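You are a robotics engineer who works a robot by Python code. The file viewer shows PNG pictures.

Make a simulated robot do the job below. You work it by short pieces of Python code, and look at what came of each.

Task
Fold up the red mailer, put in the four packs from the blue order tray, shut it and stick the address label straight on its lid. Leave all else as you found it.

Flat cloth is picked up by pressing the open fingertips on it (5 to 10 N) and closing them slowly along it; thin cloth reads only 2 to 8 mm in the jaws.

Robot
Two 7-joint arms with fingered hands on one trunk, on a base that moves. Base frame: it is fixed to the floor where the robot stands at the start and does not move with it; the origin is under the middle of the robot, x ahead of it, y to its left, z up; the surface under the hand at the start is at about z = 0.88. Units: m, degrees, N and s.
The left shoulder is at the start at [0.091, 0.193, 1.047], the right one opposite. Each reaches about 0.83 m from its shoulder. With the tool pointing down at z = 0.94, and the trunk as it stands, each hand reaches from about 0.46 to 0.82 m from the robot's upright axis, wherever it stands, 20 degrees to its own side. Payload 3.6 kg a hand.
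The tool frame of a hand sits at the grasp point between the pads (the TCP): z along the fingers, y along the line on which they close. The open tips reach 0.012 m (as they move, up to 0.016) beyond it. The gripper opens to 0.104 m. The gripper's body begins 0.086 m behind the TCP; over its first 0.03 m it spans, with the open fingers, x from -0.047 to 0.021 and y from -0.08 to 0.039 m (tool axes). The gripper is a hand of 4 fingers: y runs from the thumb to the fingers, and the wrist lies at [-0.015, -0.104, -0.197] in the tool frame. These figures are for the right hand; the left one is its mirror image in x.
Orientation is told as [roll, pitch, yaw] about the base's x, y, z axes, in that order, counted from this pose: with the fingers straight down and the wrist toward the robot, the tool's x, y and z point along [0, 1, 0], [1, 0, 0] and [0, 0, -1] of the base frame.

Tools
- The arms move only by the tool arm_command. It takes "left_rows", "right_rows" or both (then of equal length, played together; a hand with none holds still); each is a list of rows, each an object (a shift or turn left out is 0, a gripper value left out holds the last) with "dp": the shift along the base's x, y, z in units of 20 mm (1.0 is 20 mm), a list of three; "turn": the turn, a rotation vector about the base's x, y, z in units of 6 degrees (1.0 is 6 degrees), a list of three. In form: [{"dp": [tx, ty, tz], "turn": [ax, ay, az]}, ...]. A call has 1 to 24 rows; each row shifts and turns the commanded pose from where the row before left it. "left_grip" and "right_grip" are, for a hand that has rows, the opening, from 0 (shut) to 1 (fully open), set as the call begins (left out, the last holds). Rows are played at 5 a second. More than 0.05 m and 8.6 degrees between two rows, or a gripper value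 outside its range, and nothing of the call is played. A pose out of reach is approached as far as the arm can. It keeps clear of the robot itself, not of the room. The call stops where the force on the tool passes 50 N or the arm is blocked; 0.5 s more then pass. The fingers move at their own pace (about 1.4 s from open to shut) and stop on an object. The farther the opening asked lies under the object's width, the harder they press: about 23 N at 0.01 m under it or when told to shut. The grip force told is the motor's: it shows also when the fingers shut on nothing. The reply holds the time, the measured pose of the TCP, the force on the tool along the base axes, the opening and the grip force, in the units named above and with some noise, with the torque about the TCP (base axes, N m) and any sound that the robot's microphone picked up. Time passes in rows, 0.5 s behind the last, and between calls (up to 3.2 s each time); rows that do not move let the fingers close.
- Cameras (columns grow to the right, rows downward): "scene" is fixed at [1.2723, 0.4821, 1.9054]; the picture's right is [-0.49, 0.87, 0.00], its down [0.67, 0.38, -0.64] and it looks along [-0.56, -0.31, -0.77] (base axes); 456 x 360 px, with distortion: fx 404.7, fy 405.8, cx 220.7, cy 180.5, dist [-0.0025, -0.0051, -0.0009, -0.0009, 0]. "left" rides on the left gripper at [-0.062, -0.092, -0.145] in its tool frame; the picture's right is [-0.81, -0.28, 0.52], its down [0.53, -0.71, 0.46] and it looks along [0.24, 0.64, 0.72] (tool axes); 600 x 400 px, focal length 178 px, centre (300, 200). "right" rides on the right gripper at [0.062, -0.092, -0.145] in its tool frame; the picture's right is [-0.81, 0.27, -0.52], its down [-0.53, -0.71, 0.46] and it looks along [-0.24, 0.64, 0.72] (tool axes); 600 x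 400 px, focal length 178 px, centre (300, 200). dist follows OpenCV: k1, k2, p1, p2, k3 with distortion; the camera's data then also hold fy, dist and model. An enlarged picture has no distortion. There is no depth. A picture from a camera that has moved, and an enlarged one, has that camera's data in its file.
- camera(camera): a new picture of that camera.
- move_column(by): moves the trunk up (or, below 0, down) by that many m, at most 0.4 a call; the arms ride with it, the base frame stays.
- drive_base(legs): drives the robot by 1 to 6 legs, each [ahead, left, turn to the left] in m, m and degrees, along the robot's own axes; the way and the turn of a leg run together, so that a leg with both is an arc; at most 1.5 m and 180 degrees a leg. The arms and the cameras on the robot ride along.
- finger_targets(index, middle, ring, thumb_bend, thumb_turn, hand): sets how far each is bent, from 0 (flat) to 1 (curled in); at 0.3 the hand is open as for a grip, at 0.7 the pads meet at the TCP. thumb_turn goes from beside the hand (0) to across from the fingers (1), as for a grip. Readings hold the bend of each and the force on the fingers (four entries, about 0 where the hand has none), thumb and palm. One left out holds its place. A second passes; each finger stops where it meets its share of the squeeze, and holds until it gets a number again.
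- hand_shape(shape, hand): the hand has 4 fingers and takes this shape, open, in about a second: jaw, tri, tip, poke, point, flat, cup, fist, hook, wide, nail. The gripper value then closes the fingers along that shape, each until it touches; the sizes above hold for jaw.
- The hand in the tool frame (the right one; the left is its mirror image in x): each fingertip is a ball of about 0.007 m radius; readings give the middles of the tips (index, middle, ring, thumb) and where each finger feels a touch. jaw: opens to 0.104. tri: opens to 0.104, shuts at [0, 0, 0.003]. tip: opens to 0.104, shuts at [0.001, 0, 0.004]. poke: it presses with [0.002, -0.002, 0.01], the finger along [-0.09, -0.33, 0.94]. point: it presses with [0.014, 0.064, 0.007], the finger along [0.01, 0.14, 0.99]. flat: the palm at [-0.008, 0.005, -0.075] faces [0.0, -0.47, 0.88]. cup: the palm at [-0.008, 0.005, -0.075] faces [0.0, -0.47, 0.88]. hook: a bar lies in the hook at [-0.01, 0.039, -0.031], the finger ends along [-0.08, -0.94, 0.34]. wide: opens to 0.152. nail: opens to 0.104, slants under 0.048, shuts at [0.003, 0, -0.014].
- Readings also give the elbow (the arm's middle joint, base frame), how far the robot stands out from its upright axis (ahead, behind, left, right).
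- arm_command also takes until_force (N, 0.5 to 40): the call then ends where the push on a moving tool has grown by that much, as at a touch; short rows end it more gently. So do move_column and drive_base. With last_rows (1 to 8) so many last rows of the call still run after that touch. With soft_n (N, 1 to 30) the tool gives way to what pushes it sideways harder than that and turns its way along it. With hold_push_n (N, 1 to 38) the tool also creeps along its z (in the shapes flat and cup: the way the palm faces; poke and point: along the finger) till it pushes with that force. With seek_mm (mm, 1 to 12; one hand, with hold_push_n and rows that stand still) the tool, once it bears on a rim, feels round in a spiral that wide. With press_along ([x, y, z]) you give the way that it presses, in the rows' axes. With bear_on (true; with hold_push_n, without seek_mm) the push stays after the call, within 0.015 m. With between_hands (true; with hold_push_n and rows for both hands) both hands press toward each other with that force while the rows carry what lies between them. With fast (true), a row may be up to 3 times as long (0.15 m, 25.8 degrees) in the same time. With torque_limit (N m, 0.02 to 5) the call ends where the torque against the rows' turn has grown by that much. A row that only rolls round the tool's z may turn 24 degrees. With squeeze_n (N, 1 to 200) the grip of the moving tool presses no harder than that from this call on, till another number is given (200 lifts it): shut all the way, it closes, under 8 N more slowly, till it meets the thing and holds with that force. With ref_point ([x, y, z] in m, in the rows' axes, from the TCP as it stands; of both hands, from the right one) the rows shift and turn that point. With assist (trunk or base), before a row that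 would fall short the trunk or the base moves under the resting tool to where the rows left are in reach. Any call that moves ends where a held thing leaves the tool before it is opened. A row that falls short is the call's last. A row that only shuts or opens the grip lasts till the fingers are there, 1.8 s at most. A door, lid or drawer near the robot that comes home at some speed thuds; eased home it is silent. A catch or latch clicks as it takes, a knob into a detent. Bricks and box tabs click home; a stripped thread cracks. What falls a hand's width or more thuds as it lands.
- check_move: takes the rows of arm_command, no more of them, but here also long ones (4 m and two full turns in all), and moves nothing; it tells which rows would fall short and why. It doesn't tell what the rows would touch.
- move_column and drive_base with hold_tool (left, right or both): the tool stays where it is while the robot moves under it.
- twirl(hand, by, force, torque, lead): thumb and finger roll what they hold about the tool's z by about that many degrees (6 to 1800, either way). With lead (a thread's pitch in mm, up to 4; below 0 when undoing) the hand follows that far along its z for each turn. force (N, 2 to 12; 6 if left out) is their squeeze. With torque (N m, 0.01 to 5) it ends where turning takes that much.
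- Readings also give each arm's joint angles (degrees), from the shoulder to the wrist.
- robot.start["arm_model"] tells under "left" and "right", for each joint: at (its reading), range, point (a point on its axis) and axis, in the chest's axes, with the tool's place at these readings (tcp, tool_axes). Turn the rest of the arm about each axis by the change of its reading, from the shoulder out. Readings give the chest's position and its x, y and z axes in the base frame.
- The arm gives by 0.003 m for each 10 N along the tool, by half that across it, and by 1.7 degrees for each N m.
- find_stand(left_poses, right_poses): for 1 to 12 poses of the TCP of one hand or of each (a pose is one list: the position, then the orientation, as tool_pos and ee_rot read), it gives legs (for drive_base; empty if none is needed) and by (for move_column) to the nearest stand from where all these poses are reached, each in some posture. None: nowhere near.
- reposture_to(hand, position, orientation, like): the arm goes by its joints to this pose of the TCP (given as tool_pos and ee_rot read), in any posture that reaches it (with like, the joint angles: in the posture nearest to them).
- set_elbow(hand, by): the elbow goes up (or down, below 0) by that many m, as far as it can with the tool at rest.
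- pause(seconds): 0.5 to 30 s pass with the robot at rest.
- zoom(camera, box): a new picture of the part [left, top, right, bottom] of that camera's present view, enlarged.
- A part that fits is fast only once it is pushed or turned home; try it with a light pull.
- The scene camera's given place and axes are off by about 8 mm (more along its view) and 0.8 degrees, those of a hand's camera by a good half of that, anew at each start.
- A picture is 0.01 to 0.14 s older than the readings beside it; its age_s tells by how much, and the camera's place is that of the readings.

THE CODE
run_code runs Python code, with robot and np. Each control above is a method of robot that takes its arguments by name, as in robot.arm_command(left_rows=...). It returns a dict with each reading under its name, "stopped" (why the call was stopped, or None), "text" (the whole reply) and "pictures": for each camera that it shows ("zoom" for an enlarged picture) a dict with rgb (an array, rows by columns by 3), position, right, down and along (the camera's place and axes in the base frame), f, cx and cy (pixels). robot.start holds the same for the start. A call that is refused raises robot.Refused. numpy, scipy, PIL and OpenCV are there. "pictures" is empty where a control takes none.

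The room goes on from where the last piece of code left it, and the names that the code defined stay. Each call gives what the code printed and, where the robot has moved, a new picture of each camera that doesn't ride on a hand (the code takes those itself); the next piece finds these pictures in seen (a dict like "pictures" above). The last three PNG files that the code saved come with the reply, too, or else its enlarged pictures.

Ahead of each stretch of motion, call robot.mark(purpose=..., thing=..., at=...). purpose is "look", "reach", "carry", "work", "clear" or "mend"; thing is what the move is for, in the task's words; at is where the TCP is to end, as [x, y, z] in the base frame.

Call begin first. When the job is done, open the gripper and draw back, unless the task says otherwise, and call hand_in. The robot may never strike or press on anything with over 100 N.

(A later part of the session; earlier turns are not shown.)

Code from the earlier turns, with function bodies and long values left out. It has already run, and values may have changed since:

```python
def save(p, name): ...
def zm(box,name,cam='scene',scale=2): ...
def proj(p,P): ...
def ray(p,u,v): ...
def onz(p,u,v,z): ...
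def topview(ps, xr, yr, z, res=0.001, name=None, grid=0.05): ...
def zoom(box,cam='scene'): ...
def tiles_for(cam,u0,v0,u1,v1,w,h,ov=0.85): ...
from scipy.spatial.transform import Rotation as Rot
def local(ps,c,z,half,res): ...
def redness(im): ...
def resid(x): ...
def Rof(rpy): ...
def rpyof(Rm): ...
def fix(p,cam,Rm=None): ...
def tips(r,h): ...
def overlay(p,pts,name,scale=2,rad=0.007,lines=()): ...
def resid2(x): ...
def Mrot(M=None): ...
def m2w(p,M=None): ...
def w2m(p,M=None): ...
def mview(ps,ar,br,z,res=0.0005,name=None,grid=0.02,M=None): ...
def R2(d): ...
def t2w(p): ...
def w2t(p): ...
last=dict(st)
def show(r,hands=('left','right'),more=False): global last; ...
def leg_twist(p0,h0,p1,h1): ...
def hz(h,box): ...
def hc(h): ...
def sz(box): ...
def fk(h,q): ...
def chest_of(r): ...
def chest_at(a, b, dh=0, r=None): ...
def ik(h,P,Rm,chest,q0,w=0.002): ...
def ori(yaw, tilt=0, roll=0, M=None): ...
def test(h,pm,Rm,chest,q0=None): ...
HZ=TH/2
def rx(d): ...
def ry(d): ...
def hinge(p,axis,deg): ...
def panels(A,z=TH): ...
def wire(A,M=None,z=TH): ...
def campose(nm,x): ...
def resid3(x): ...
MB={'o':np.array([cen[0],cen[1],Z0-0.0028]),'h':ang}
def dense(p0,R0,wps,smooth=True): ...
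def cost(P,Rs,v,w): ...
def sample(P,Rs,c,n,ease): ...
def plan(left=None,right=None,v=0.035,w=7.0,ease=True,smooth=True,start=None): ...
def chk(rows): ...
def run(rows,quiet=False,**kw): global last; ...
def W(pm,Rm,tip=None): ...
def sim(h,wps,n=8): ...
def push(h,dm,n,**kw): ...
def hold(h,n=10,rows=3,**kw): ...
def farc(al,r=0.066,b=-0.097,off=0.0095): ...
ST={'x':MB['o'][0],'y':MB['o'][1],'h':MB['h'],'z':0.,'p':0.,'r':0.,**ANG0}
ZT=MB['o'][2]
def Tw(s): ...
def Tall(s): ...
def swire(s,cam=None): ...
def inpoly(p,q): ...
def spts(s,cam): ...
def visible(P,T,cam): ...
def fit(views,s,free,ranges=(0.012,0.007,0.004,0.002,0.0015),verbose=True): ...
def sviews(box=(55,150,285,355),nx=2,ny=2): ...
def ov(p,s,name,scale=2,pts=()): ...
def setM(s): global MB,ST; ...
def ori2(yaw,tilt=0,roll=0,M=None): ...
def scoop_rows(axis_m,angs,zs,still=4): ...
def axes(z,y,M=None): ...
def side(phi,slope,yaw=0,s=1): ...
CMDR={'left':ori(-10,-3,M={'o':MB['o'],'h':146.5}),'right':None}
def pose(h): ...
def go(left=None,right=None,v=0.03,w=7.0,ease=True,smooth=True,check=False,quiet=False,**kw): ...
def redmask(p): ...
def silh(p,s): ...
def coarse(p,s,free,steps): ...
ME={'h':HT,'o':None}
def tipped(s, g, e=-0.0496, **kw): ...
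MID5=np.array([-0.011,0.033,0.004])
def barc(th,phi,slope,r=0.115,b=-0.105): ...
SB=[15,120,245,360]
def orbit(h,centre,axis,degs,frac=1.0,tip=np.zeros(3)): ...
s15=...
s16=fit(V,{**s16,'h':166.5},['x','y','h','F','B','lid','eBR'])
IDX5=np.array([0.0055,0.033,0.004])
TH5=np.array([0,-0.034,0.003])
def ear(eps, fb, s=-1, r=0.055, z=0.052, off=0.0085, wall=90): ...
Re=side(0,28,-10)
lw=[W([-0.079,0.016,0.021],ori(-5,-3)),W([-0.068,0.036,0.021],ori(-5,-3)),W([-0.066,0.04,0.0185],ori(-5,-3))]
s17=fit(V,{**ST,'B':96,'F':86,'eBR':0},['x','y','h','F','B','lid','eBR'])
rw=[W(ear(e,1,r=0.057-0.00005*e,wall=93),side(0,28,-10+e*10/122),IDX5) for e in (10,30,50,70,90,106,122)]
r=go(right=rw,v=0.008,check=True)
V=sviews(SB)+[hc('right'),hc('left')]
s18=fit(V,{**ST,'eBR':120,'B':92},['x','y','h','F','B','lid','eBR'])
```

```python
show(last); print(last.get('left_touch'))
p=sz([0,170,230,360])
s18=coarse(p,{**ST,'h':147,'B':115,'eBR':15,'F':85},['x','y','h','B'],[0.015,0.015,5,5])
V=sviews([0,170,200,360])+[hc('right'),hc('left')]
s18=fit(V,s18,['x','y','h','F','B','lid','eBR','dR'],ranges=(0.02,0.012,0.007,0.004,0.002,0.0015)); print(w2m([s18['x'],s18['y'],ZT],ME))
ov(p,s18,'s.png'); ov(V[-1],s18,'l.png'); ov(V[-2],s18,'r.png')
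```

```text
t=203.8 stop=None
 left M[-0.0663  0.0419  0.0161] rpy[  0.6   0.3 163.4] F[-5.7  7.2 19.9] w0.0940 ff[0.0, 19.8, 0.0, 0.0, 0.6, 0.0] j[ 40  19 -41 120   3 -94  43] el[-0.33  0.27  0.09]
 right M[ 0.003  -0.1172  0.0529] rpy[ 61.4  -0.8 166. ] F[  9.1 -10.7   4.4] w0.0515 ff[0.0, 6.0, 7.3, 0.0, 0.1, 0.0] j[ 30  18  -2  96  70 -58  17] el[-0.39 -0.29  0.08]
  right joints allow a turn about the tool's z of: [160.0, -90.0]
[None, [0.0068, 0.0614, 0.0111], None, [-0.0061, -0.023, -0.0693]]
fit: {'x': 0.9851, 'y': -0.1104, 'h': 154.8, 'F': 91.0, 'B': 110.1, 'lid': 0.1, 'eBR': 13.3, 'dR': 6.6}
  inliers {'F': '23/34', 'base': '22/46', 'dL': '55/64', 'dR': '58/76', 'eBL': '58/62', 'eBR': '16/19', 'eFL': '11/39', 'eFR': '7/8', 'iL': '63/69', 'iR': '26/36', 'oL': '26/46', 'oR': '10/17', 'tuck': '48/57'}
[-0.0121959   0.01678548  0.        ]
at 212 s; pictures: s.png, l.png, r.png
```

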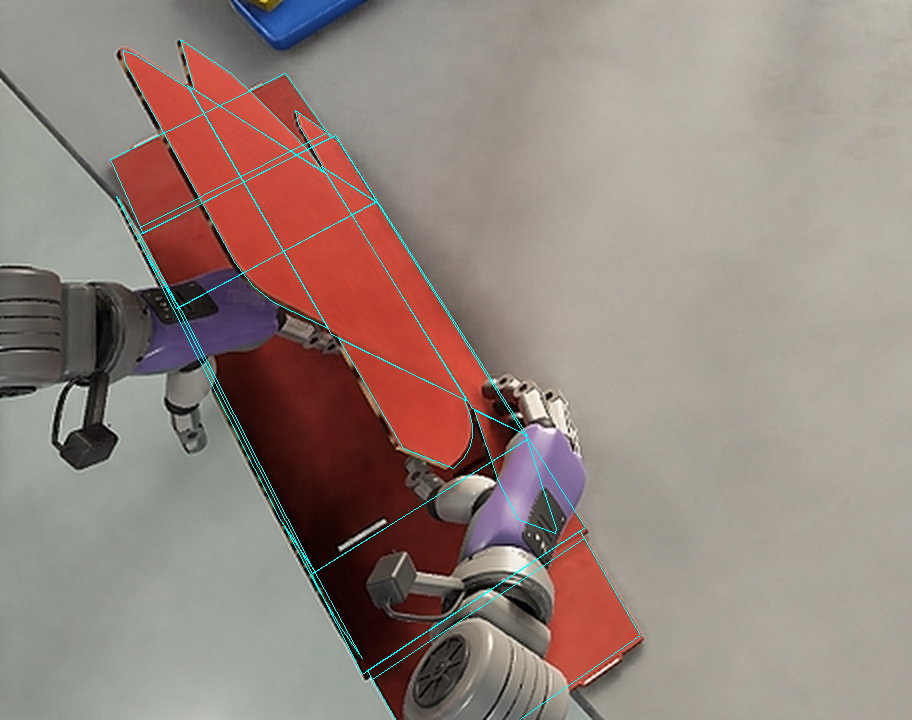

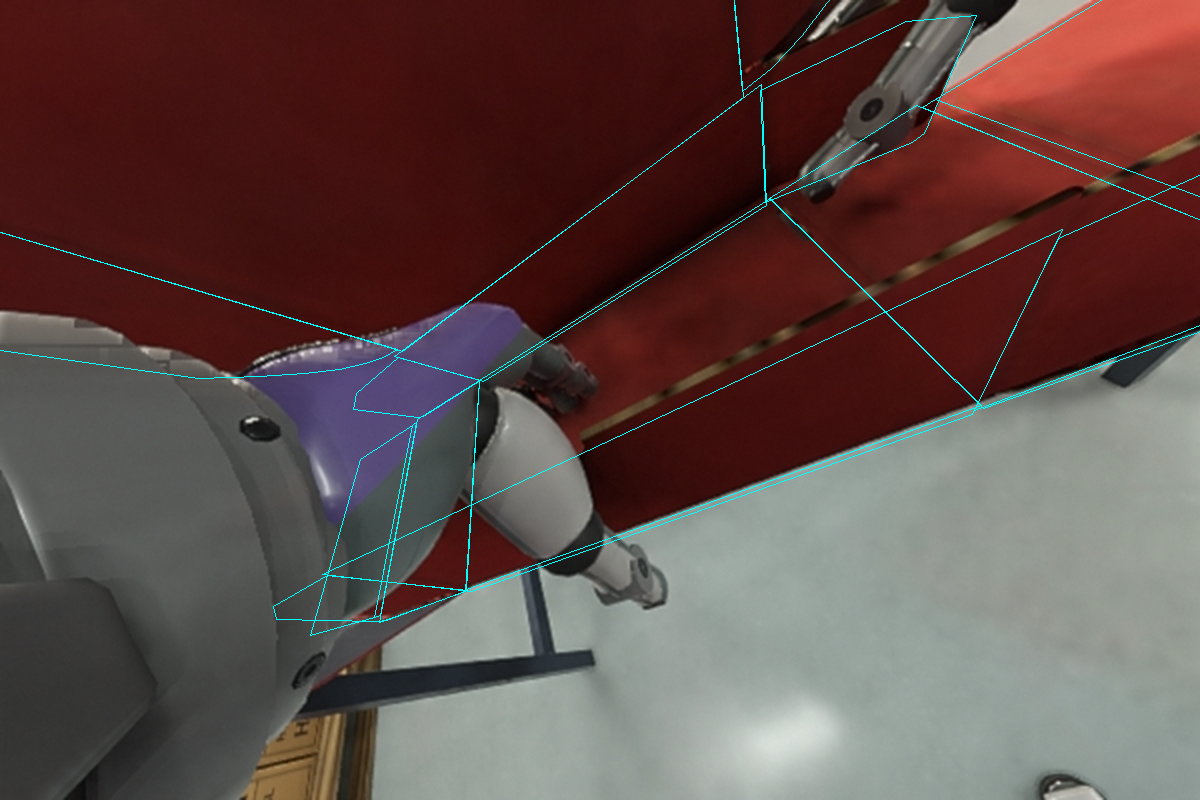

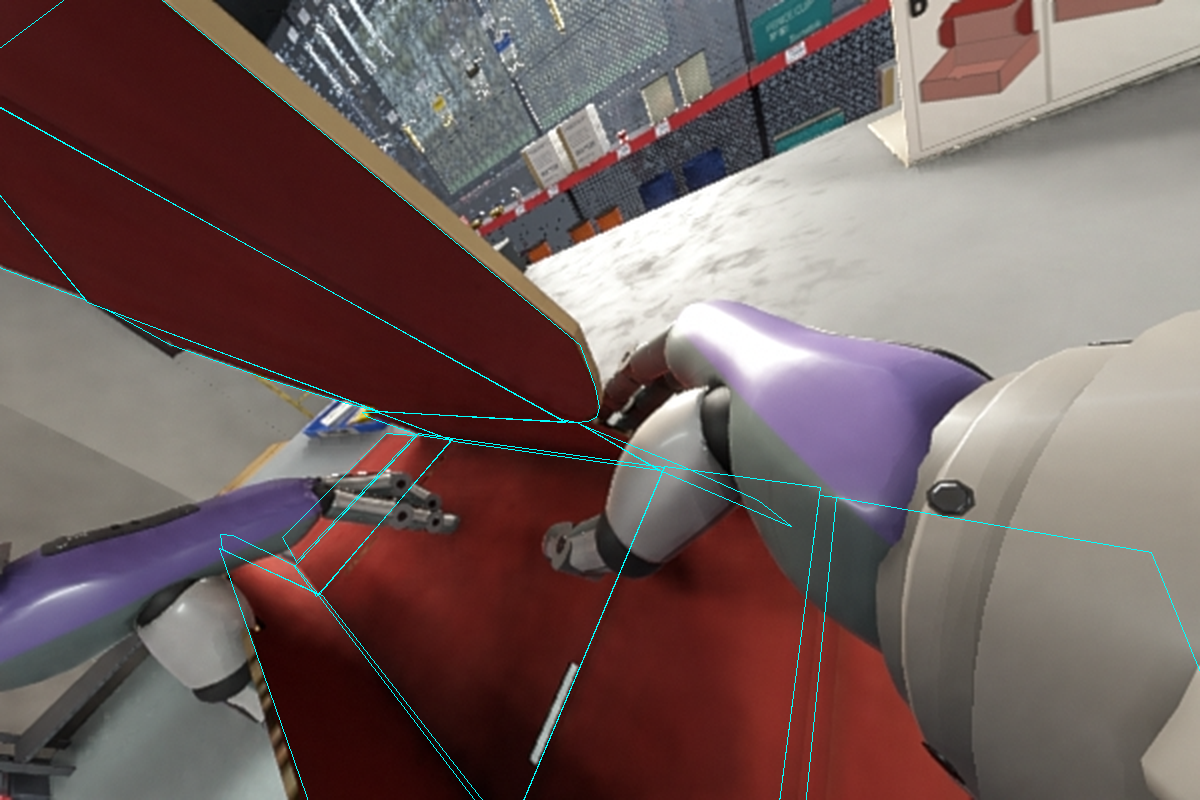

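```python
s18['F']=88; setM(s18)
print(w2m(tips(last,'right')).round(3),w2m(tips(last,'left')).round(3))
def lidin(th,r=0.095,b=-0.10,off=0.0095):
    c,s=np.cos(np.radians(th)),np.sin(np.radians(th)); return [0.0823+r*c-off*s,b,HZ+r*s+off*c]
p,Rm=pose('right'); t0=w2m(p+Rm@TH5)
rw=[W(t0+[0.018,-0.012,0.004],Rm,TH5),W([0.045,-0.102,0.085],side(0,20,0),TH5),W(lidin(95),side(-3,17,0),TH5),W(lidin(80),side(-8,15),TH5),W(lidin(68),side(-12,15),TH5),W(lidin(57),side(-15,15),TH5)]
print([w2m(w_[0]).round(3) for w_ in rw])
robot.mark(purpose='mend',thing='back wall of the red mailer',at=rw[-1][0].tolist())
r=go(right=rw[:2],v=0.012,check=True)
V=sviews([0,170,200,360])+[hc('right'),hc('left')]
s19=fit(V,{**ST,'B':102,'eBR':8},['x','y','h','F','B','lid','eBR','dR']); print(w2m([s19['x'],s19['y'],ZT],ME)); setM(s19)
rw=[W(lidin(95),side(-3,17,0),TH5),W(lidin(80),side(-8,15),TH5),W(lidin(68),side(-12,15),TH5),W(lidin(57),side(-15,15),TH5)]
r=go(right=rw,v=0.008,check=True,until_force=5)
print(r.get('right_touch'))
V=sviews([0,170,200,360])+[hc('right'),hc('left')]
s20=fit(V,{**ST,'B':60,'lid':-2},['x','y','h','F','B','lid','eBR','dR'],ranges=(0.02,0.012,0.007,0.004,0.002,0.0015)); print(w2m([s20['x'],s20['y'],ZT],ME))
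ov(sz([0,170,230,360]),s20,'s.png'); ov(V[-1],s20,'l.png')
```

```text
[[ 0.077 -0.11   0.056]
 [ 0.077 -0.119  0.042]
 [ 0.082 -0.129  0.029]
 [ 0.013 -0.127  0.052]] [[ 0.002  0.021  0.013]
 [ 0.001  0.038  0.012]
 [-0.001  0.054  0.016]
 [-0.109  0.009  0.014]]
[array([ 0.062, -0.132,  0.055]), array([ 0.079, -0.105,  0.086]), array([ 0.099, -0.103,  0.094]), array([ 0.123, -0.104,  0.093]), array([ 0.142, -0.105,  0.087]), array([ 0.159, -0.105,  0.079])]
t=214.7 stop=None
 right M[ 0.0755 -0.1007  0.0837] rpy[ 6.990e+01 -1.000e-01  1.546e+02] F[-0.4 -0.3  0.6] w0.0519 ff[0.1, 0.1, 0.0, 0.0, 0.1, 0.0] j[ 30  13  -2  98  62 -50  30] el[-0.3  -0.35  0.07]
  right joints allow a turn about the tool's z of: [160.0, -100.0]
fit: {'x': 0.9866, 'y': -0.1071, 'h': 154.7, 'F': 94.1, 'B': 94.9, 'lid': 11.0, 'eBR': -1.2, 'dR': -0.5}
  inliers {'F': '23/24', 'base': '20/45', 'dL': '17/31', 'dR': '32/45', 'eBL': '21/40', 'eBR': '10/29', 'eFL': '21/29', 'eFR': '11/13', 'iL': '44/59', 'iR': '19/29', 'oL': '45/52', 'oR': '25/49'}
[-0.01287621  0.01324234  0.        ]
t=222.6 stop=None
 right M[ 0.16   -0.1039  0.0788] rpy[ 74.4  14.3 151.1] F[-0.8 -0.9  0. ] w0.0527 ff[0.0, 0.0, 0.1, 0.0, 0.4, 0.1] j[ 46  12  -2  76  64 -53  37] el[-0.23 -0.33  0.11]
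  right joints allow a turn about the tool's z of: [90.0, -60.0]
None
fit: {'x': 0.9859, 'y': -0.1077, 'h': 154.8, 'F': 93.8, 'B': 57.4, 'lid': -1.3, 'eBR': 1.0, 'dR': 8.4}
  inliers {'F': '22/23', 'base': '43/55', 'dL': '88/122', 'dR': '29/45', 'eBL': '64/92', 'eBR': '29/48', 'eFL': '13/18', 'eFR': '13/14', 'iL': '60/78', 'iR': '1/11', 'oL': '37/48', 'oR': '35/47', 'tuck': '83/101'}
[-0.01228536  0.01400369  0.        ]
at 226 s; pictures: scene, s.png, l.png
```

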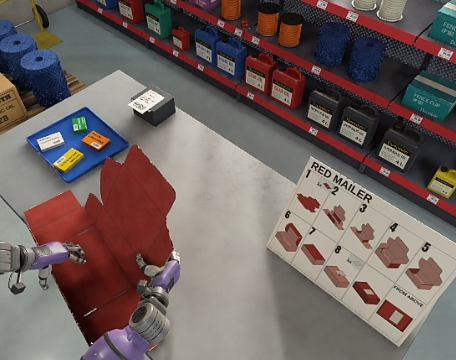

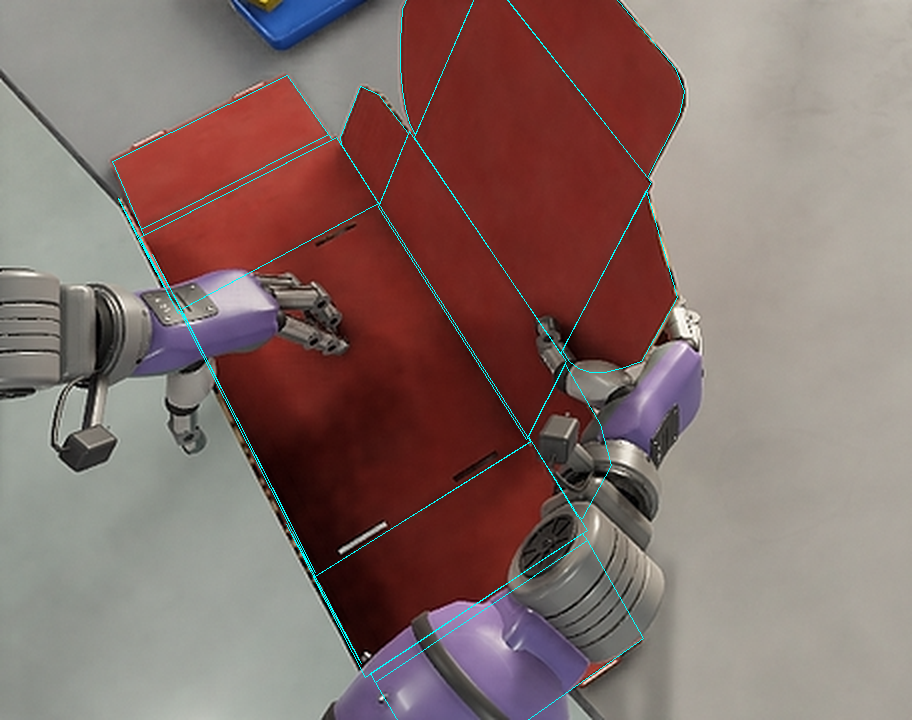

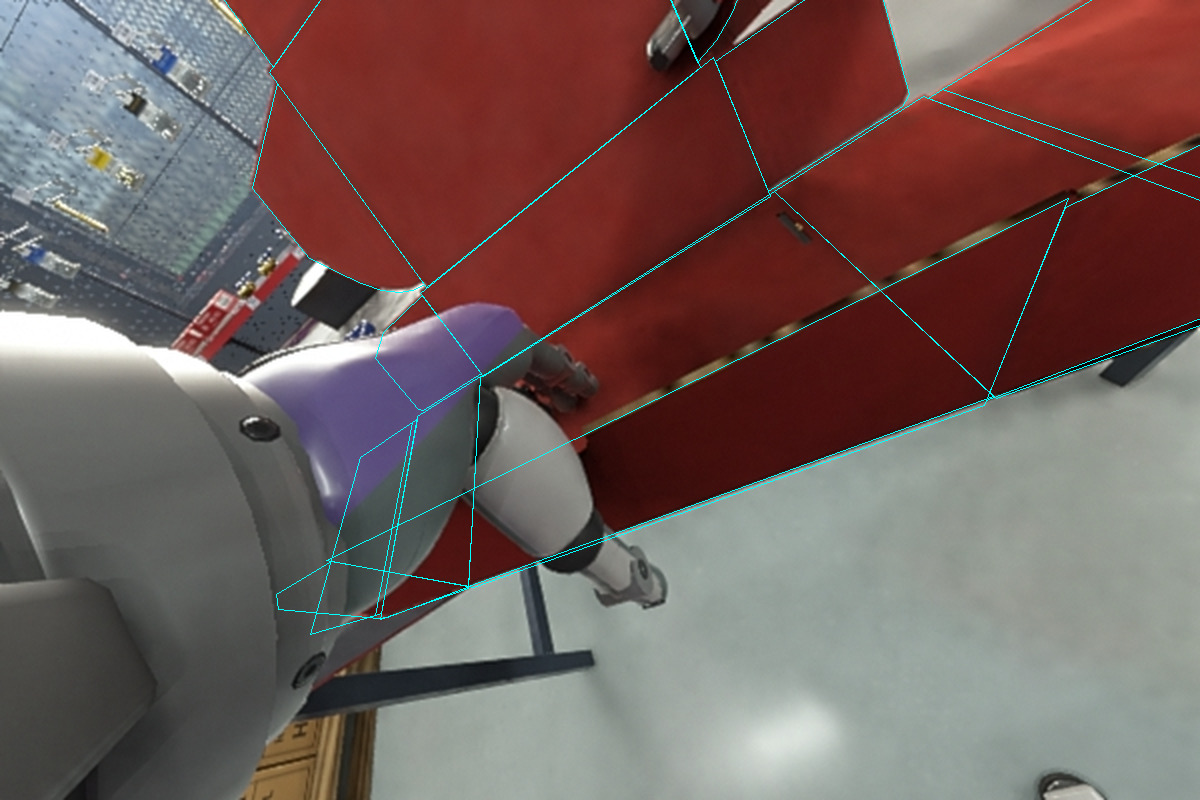

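```python
setM(s20)
r=go(right=[W(lidin(70),side(-12,15),TH5),W(lidin(82),side(-8,15),TH5),W(lidin(94,b=-0.11),side(-3,17),TH5)],v=0.014)
V=sviews([0,150,220,360])+[hc('right'),hc('left')]
s21=fit(V,{**ST,'B':75,'lid':0},['x','y','h','F','B','lid','eBR','dR'],ranges=(0.03,0.02,0.012,0.007,0.004,0.002,0.0015)); print(w2m([s21['x'],s21['y'],ZT],ME))
ov(sz([0,150,230,360]),s21,'s.png'); ov(V[-1],s21,'l.png')
```

```text
t=230.1 stop=None
 right M[ 0.0988 -0.1142  0.0943] rpy[ 73.3   2.7 153.6] F[-0.5 -0.4  0.1] w0.0524 ff[0.2, 0.1, 0.0, 0.0, 0.0, 0.0] j[ 34  14   0  94  67 -51  30] el[-0.29 -0.35  0.08]
  right joints allow a turn about the tool's z of: [140.0, -90.0]
fit: {'x': 0.9859, 'y': -0.1075, 'h': 154.8, 'F': 94.0, 'B': 67.3, 'lid': 11.3, 'eBR': 0.9, 'dR': -3.9}
  inliers {'F': '22/23', 'base': '52/68', 'dL': '8/24', 'dR': '26/41', 'eBL': '50/73', 'eBR': '28/44', 'eFL': '13/18', 'eFR': '13/14', 'iL': '60/78', 'iR': '4/30', 'oL': '37/46', 'oR': '28/48', 'tuck': '26/27'}
[-0.01228463  0.01377704  0.        ]
at 234 s; pictures: scene, s.png, l.png
```

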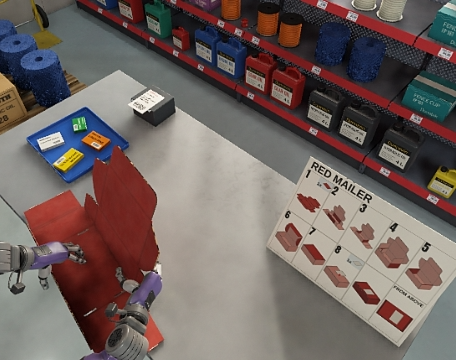

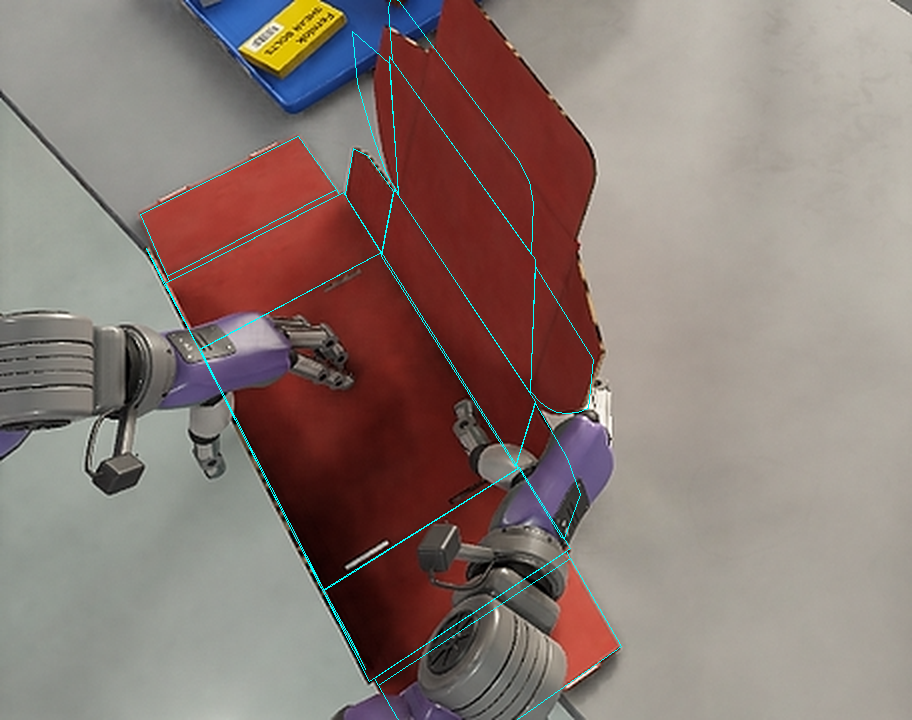

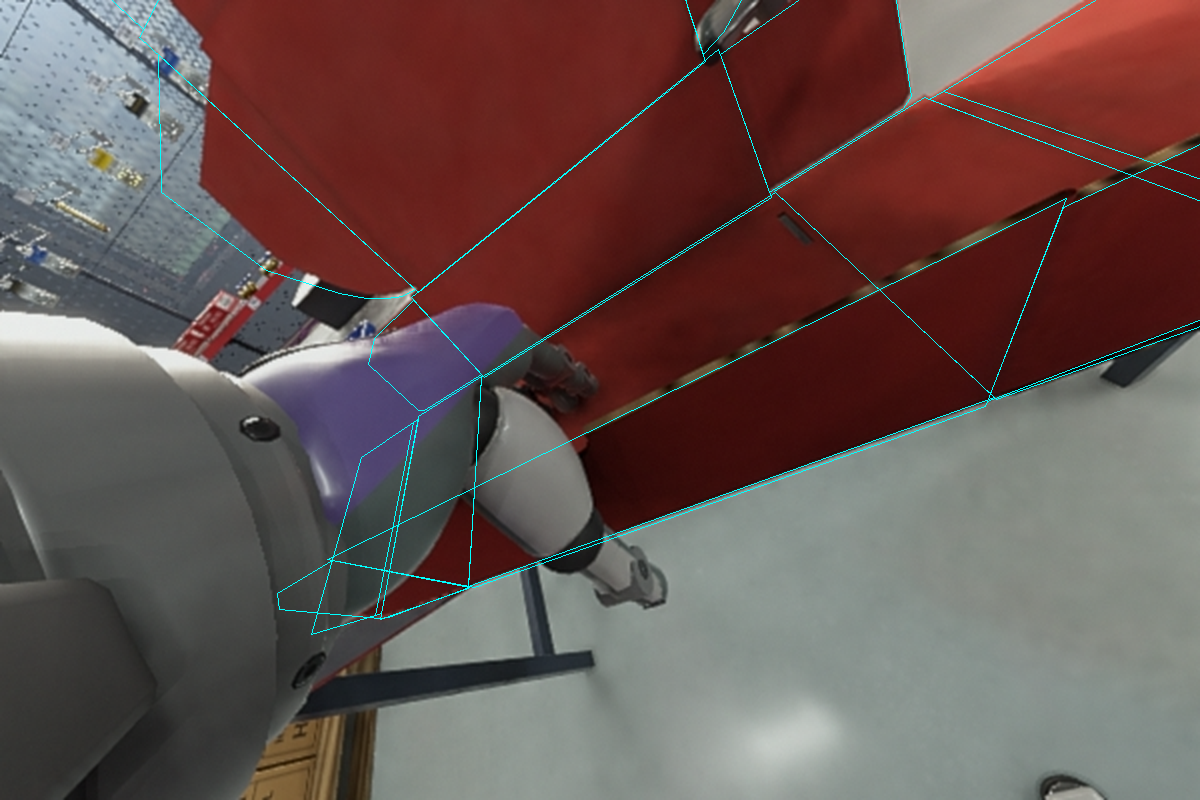

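```python
s21=fit(V,{**s21,'lid':0,'dR':9},['x','y','h','B']); setM(s21)
rw=[barc(78,-15,10,0.108,-0.108),barc(90,-10,10,0.108,-0.108),barc(104,-4,10,0.108,-0.108),barc(119,3,11,0.108,-0.108)]
robot.mark(purpose='mend',thing='back wall of the red mailer',at=rw[-1][0].tolist())
r=go(right=rw,v=0.008,check=True,until_force=6)
V=sviews([0,150,220,360])+[hc('right'),hc('left')]
s22=fit(V,{**ST,'B':117,'lid':3},['x','y','h','B','lid']); print(w2m([s22['x'],s22['y'],ZT],ME))
ov(sz([0,150,230,360]),s22,'s.png')
```

```text
fit: {'x': 0.9862, 'y': -0.1079, 'h': 154.8, 'B': 66.6}
  inliers {'F': '23/23', 'base': '48/68', 'dL': '85/139', 'dR': '33/66', 'eBL': '45/74', 'eBR': '31/45', 'eFL': '15/18', 'eFR': '13/14', 'iL': '61/78', 'iR': '20/30', 'oL': '29/42', 'oR': '25/52', 'tuck': '116/131'}
t=238.4 stop=stopped in row 13 (right hand): the force on the tool changed by as much as was asked; the commanded pose now lies on the row's line, as far along as the tool got
 right M[ 0.0435 -0.1116  0.1234] rpy[ 80.9   4.8 153.6] F[ 2.3 -1.7 -2.1] w0.0521 ff[0.0, 0.0, 2.7, 0.1, 0.0, 3.3] j[ 24  12   2 108  68 -50  38] el[-0.33 -0.36  0.07]
  right joints allow a turn about the tool's z of: [160.0, -170.0] | stopped in row 13 (right hand): the force on the tool changed by as much as was asked; the commanded pose now lies on the row's line, as far along as the tool got
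fit: {'x': 0.9859, 'y': -0.1073, 'h': 155.0, 'B': 115.5, 'lid': 2.4}
  inliers {'F': '18/40', 'base': '25/52', 'dL': '3/4', 'dR': '4/6', 'eBL': '27/34', 'eBR': '8/27', 'eFL': '17/31', 'eFR': '11/14', 'iL': '20/44', 'iR': '29/34', 'oL': '40/44', 'oR': '23/26', 'tuck': '11/15'}
[-0.01218492  0.01359352  0.        ]
at 242 s; pictures: scene, s.png
```

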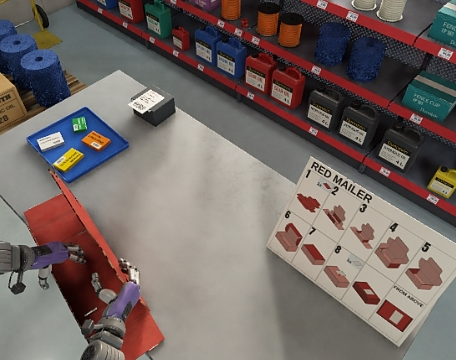

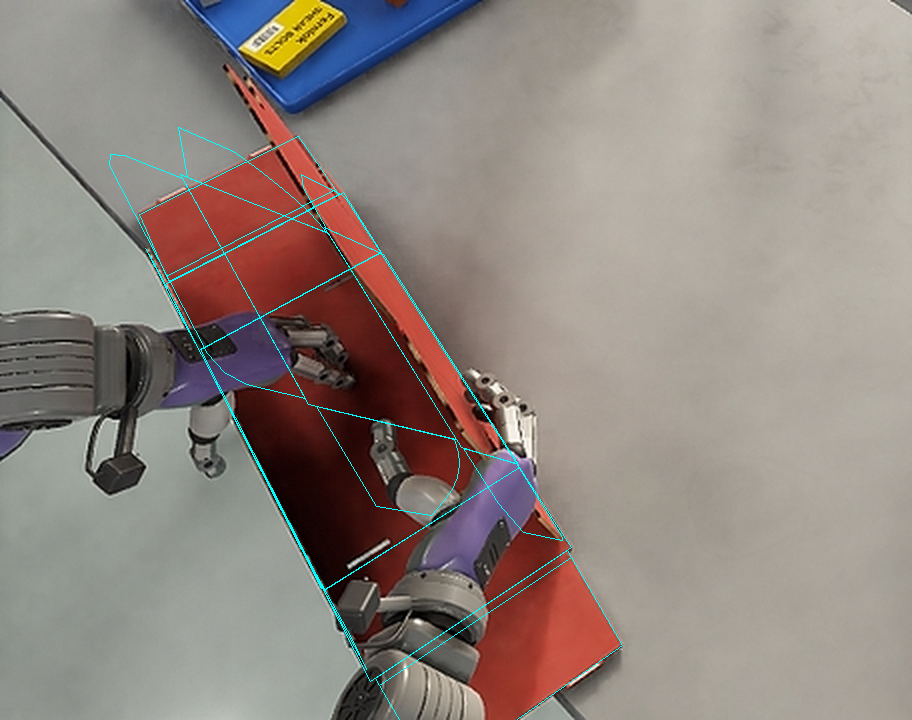

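```python
s22=fit(V,{**ST,'B':100,'lid':2},['x','y','h','B']); setM(s22)
rw=[barc(105,-4,9,0.106,-0.116),barc(112,0,9,0.104,-0.116),barc(119,3,10,0.103,-0.116)]
r=go(right=rw,v=0.006,until_force=5)
V=sviews([0,150,220,360])+[hc('right'),hc('left')]
s22=fit(V,{**ST,'B':117,'lid':3},['x','y','h','B']); print(w2m([s22['x'],s22['y'],ZT],ME))
ov(sz([0,150,230,360]),s22,'s.png')
```

```text
fit: {'x': 0.9858, 'y': -0.1079, 'h': 155.1, 'B': 97.2}
  inliers {'F': '23/41', 'base': '31/63', 'dL': '47/77', 'dR': '29/57', 'eBL': '17/40', 'eBR': '23/29', 'eFL': '16/32', 'eFR': '13/14', 'iL': '37/70', 'iR': '27/34', 'oL': '38/45', 'oR': '35/41', 'tuck': '63/72'}
t=246.3 stop=None
 right M[ 0.0114 -0.118   0.1083] rpy[ 79.7  -3.2 156. ] F[ 1.6 -0.2  1.4] w0.0520 ff[0.1, 0.0, 1.6, 0.0, 0.1, 0.0] j[ 18  13   3 109  77 -47  22] el[-0.37 -0.37  0.07]
  right joints allow a turn about the tool's z of: [160.0, -170.0]
fit: {'x': 0.9857, 'y': -0.1076, 'h': 155.0, 'B': 114.9}
  inliers {'F': '19/22', 'base': '17/47', 'dL': '40/74', 'dR': '45/84', 'eBL': '32/58', 'eBR': '43/55', 'eFL': '14/18', 'eFR': '11/12', 'iL': '26/40', 'iR': '30/34', 'oL': '41/45', 'oR': '29/36', 'tuck': '96/114'}
[-0.01212573  0.01396329  0.        ]
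at 249 s; pictures: scene, s.png
```

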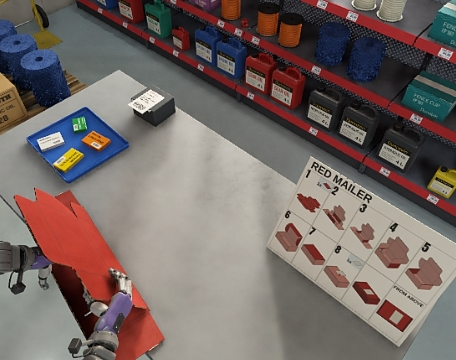

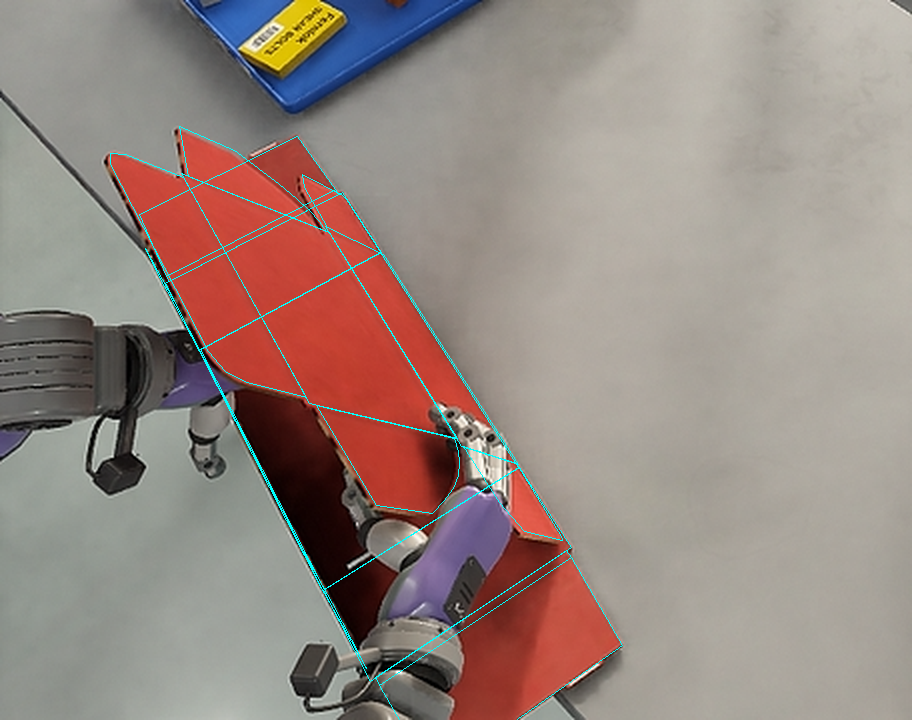

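```python
setM(s22)
Re=side(0,32,-8)
rw=[barc(105,-4,10,0.106,-0.118),barc(92,-6,12,0.106,-0.125),W([0.102,-0.15,0.10],side(-4,18,-3),MID5),W([0.102,-0.172,0.07],side(0,27,-7),IDX5),W([0.098,-0.174,0.041],Re,IDX5)]
robot.mark(purpose='reach',thing='back right ear of the red mailer',at=rw[-1][0].tolist())
r=go(right=rw,v=0.011,check=True)
V=sviews([0,150,220,360])+[hc('right'),hc('left')]
s23=fit(V,{**ST,'B':88,'lid':0.5},['x','y','h','B','F','eBR'],ranges=(0.025,0.018,0.012,0.007,0.004,0.002,0.0015)); print(w2m([s23['x'],s23['y'],ZT],ME))
ov(sz([0,150,230,360]),s23,'s.png'); ov(V[-1],s23,'l.png'); print(w2m(tips(last,'right')).round(3))
```

```text
t=253.6 stop=None
 right M[ 0.0644 -0.1836  0.0397] rpy[ 57.7   3.7 160.3] F[ 0.3 -0.2 -0.5] w0.0520 ff[0.0, 0.1, 0.0, 0.0, 0.1, 0.0] j[ 30  26   0  94  70 -58  22] el[-0.3  -0.42  0.1 ]
  right joints allow a turn about the tool's z of: [150.0, -90.0]
fit: {'x': 0.9859, 'y': -0.1074, 'h': 154.9, 'B': 85.9, 'F': 93.6, 'eBR': -0.4}
  inliers {'F': '51/53', 'base': '46/79', 'dL': '114/126', 'dR': '25/43', 'eBL': '58/79', 'eBR': '69/89', 'eFL': '31/38', 'eFR': '12/12', 'iL': '59/90', 'iR': '17/27', 'oL': '27/52', 'oR': '29/47', 'tuck': '94/97'}
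[-0.01221562  0.01370031  0.        ]
[[ 0.097 -0.174  0.041]
 [ 0.096 -0.183  0.026]
 [ 0.097 -0.195  0.014]
 [ 0.031 -0.184  0.041]]
at 257 s; pictures: scene, s.png, l.png
```

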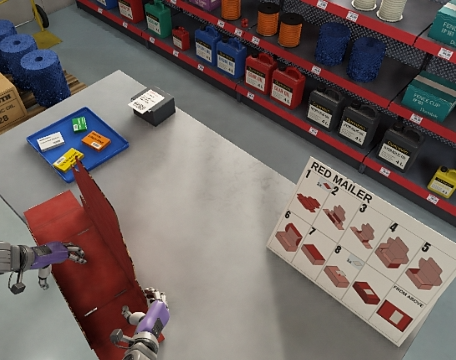

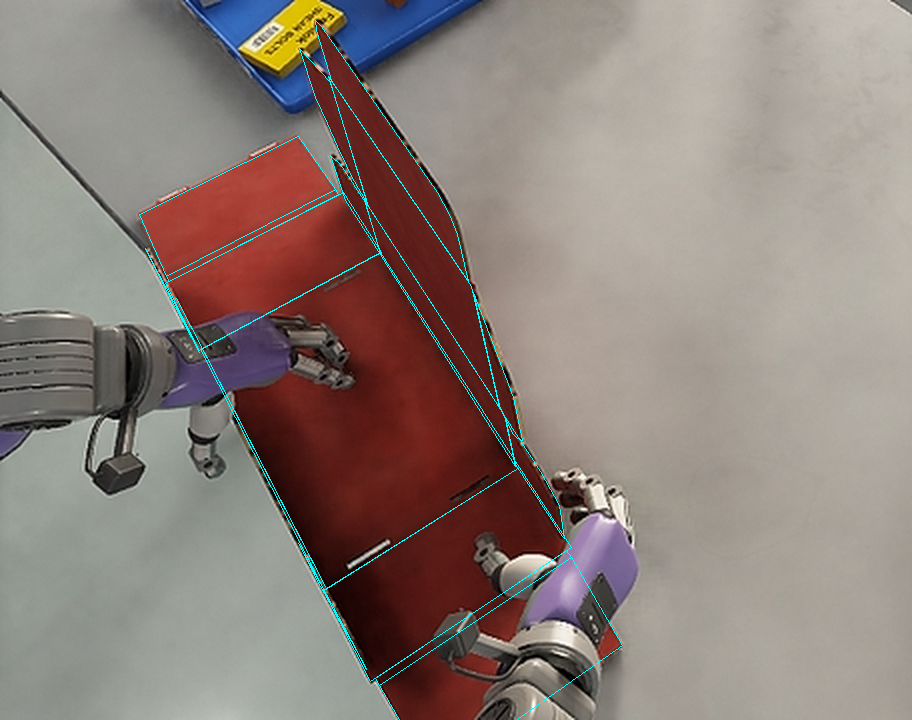

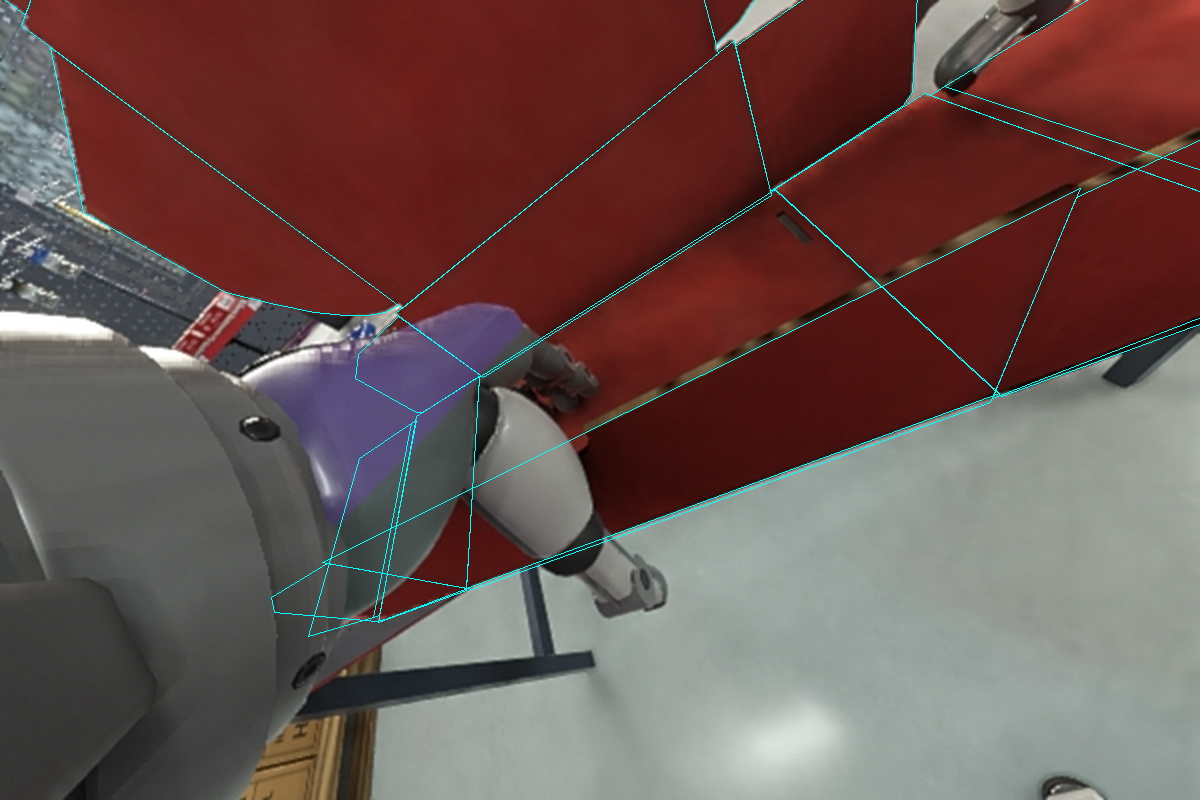

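```python
setM(s23)
rw=[W(ear(e,1,r=0.051+0.00002*e,z=0.041,wall=88),side(0,32,-8+e*8/122),IDX5) for e in (5,25,45,65,85,104,122)]
robot.mark(purpose='work',thing='back right ear of the red mailer',at=rw[-1][0].tolist())
r=go(right=rw,v=0.006,check=True,until_force=4)
print(r.get('right_touch'),w2m(tips(last,'right')).round(3))
V=sviews([40,200,200,360])+[hc('right'),hc('left')]
s24=fit(V,{**ST,'eBR':120,'B':88},['x','y','h','B','F','eBR']); print(w2m([s24['x'],s24['y'],ZT],ME))
ov(sz([70,240,190,335]),s24,'s.png'); ov(V[-1],s24,'l.png'); ov(V[-2],s24,'r.png')
```

```text
t=263.1 stop=None
 right M[ 0.0022 -0.1086  0.0389] rpy[ 57.8  -0.2 154.9] F[-0.1 -1.4 -0.1] w0.0521 ff[1.1, 0.0, 0.0, 0.0, 0.0, 0.0] j[ 17  15  -4 113  49 -52  34] el[-0.37 -0.37  0.06]
  right joints allow a turn about the tool's z of: [140.0, -190.0]
[[0.0092, 0.0347, 0.0123], None, None, None] [[ 0.035 -0.101  0.042]
 [ 0.035 -0.111  0.028]
 [ 0.035 -0.123  0.016]
 [-0.031 -0.106  0.038]]
fit: {'x': 0.9856, 'y': -0.1077, 'h': 154.9, 'B': 86.3, 'F': 92.8, 'eBR': 123.4}
  inliers {'F': '36/46', 'base': '25/43', 'dL': '52/88', 'dR': '45/46', 'eBL': '40/63', 'eBR': '91/106', 'eFL': '13/18', 'eFR': '24/28', 'iL': '15/28', 'iR': '27/30', 'oL': '22/32', 'oR': '41/46', 'tuck': '29/47'}
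[-0.01200355  0.0140627   0.        ]
at 267 s; pictures: scene, s.png, l.png, r.png
```

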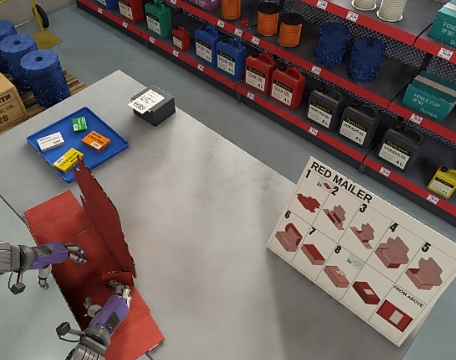

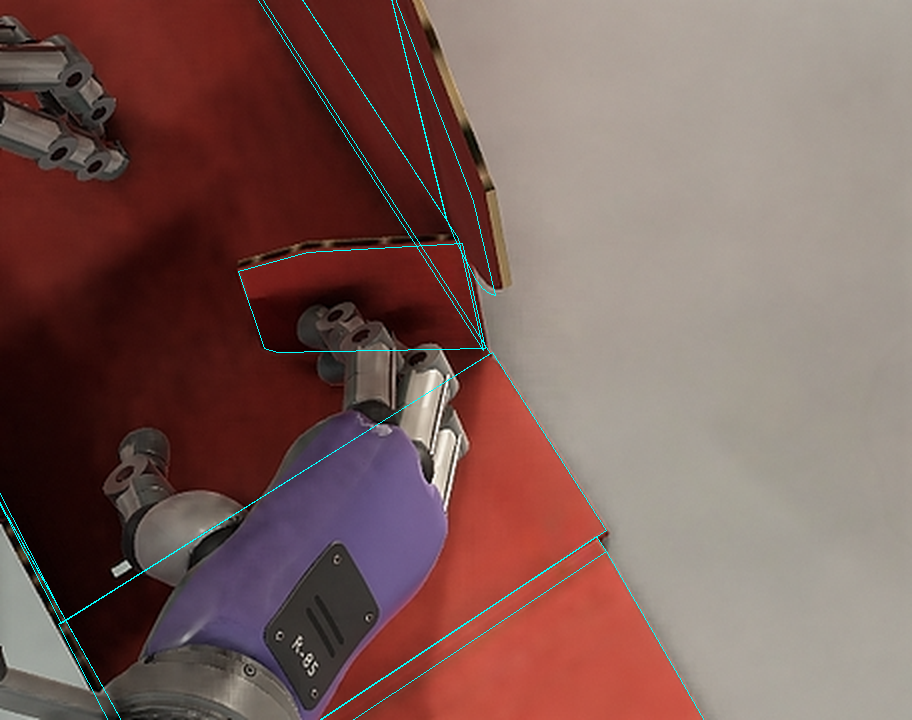

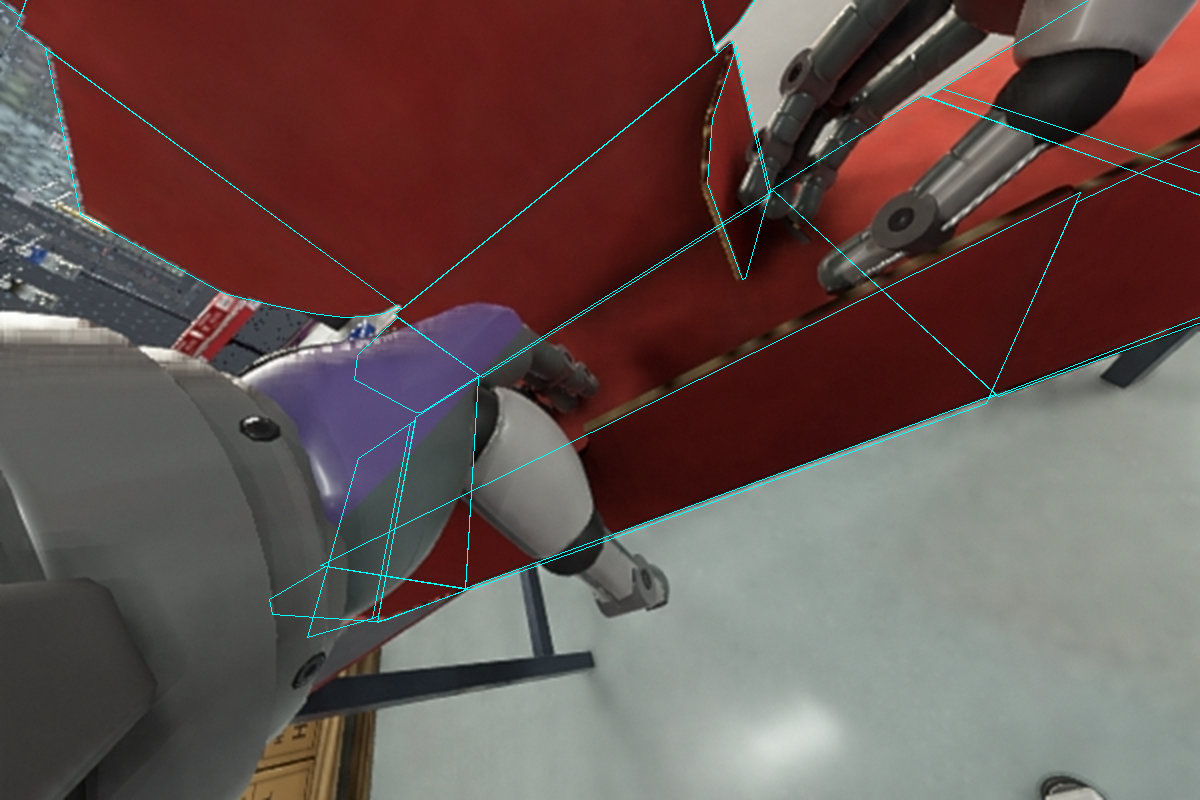

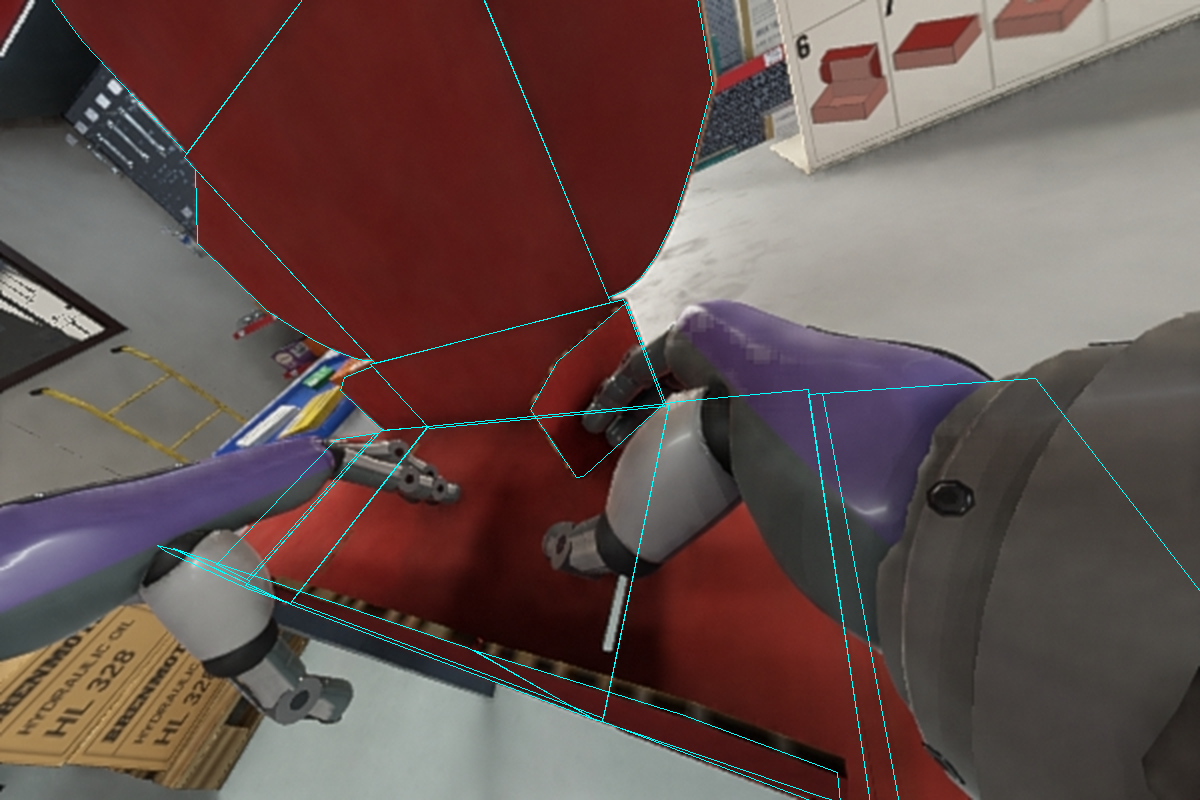

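```python
setM(s24)
robot.mark(purpose='reach',thing='front right ear of the red mailer',at=W([-0.10,-0.178,0.038],side(0,32,8),TH5)[0].tolist())
rw=[W([-0.033,-0.15,0.04],side(0,32,0),TH5),W([-0.05,-0.21,0.041],side(0,32,3),TH5),W([-0.08,-0.222,0.041],side(0,32,6),TH5),W([-0.102,-0.21,0.04],side(0,32,8),TH5),W([-0.102,-0.18,0.039],side(0,32,8),TH5)]
r=go(right=rw,v=0.016,check=True)
Rl=Rof(last['left_ee_rot']); ref=Rl@np.array([0.0096,0.060,0.011]); ax=-Rl[:,0]
r=show(robot.arm_command(left_rows=[{'turn':(ax*2/6).tolist()}]*3+[{}],ref_point=ref.tolist(),hold_push_n=20,bear_on=True),['left'])
CMDR['left']=Rot.from_rotvec(ax*np.radians(6)).as_matrix()@CMDR['left']
print(r.get('left_touch'))
V=sviews([40,200,200,360])+[hc('right'),hc('left')]
s25=fit(V,{**ST,'eBR':92,'F':87},['x','y','h','B','F','eBR'],ranges=(0.02,0.012,0.007,0.004,0.002,0.0015)); print(w2m([s25['x'],s25['y'],ZT],ME))
ov(sz([60,255,180,350]),s25,'s.png'); ov(V[-2],s25,'r.png',pts=tips(last,'right'))
```

```text
t=270.3 stop=None
 right M[-0.0687 -0.1862  0.0447] rpy[ 57.9  -3.3 149.2] F[ 0.2 -0.9 -0.1] w0.0521 ff[0.1, 0.0, 0.0, 0.0, 0.1, 0.0] j[ -4  17   9 127  56 -46  28] el[-0.47 -0.41  0.08]
  right joints allow a turn about the tool's z of: [130.0, -200.0]
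t=271.4 stop=None
 left M[-0.0562  0.0202  0.0075] rpy[  0.3  -5.5 162.6] F[-3.1  2.  16.3] w0.0928 ff[0.0, 16.1, 0.0, 0.0, 0.4, 0.1] j[ 36  21 -42 121  -2 -87  44] el[-0.38  0.19  0.09]
  left joints allow a turn about the tool's z of: [240.0, -80.0]
[None, [0.0088, 0.0633, 0.0108], None, [-0.0049, -0.0202, -0.0758]]
fit: {'x': 0.9854, 'y': -0.1077, 'h': 154.9, 'B': 82.5, 'F': 93.2, 'eBR': 92.6}
  inliers {'F': '30/34', 'base': '43/53', 'dL': '35/88', 'dR': '62/93', 'eBL': '27/58', 'eBR': '92/131', 'eFL': '22/32', 'eFR': '30/35', 'iL': '10/34', 'iR': '34/39', 'oL': '34/54', 'oR': '52/59', 'tuck': '45/74'}
[-0.01187444  0.01408607  0.        ]
at 273 s; pictures: scene, s.png, r.png
```

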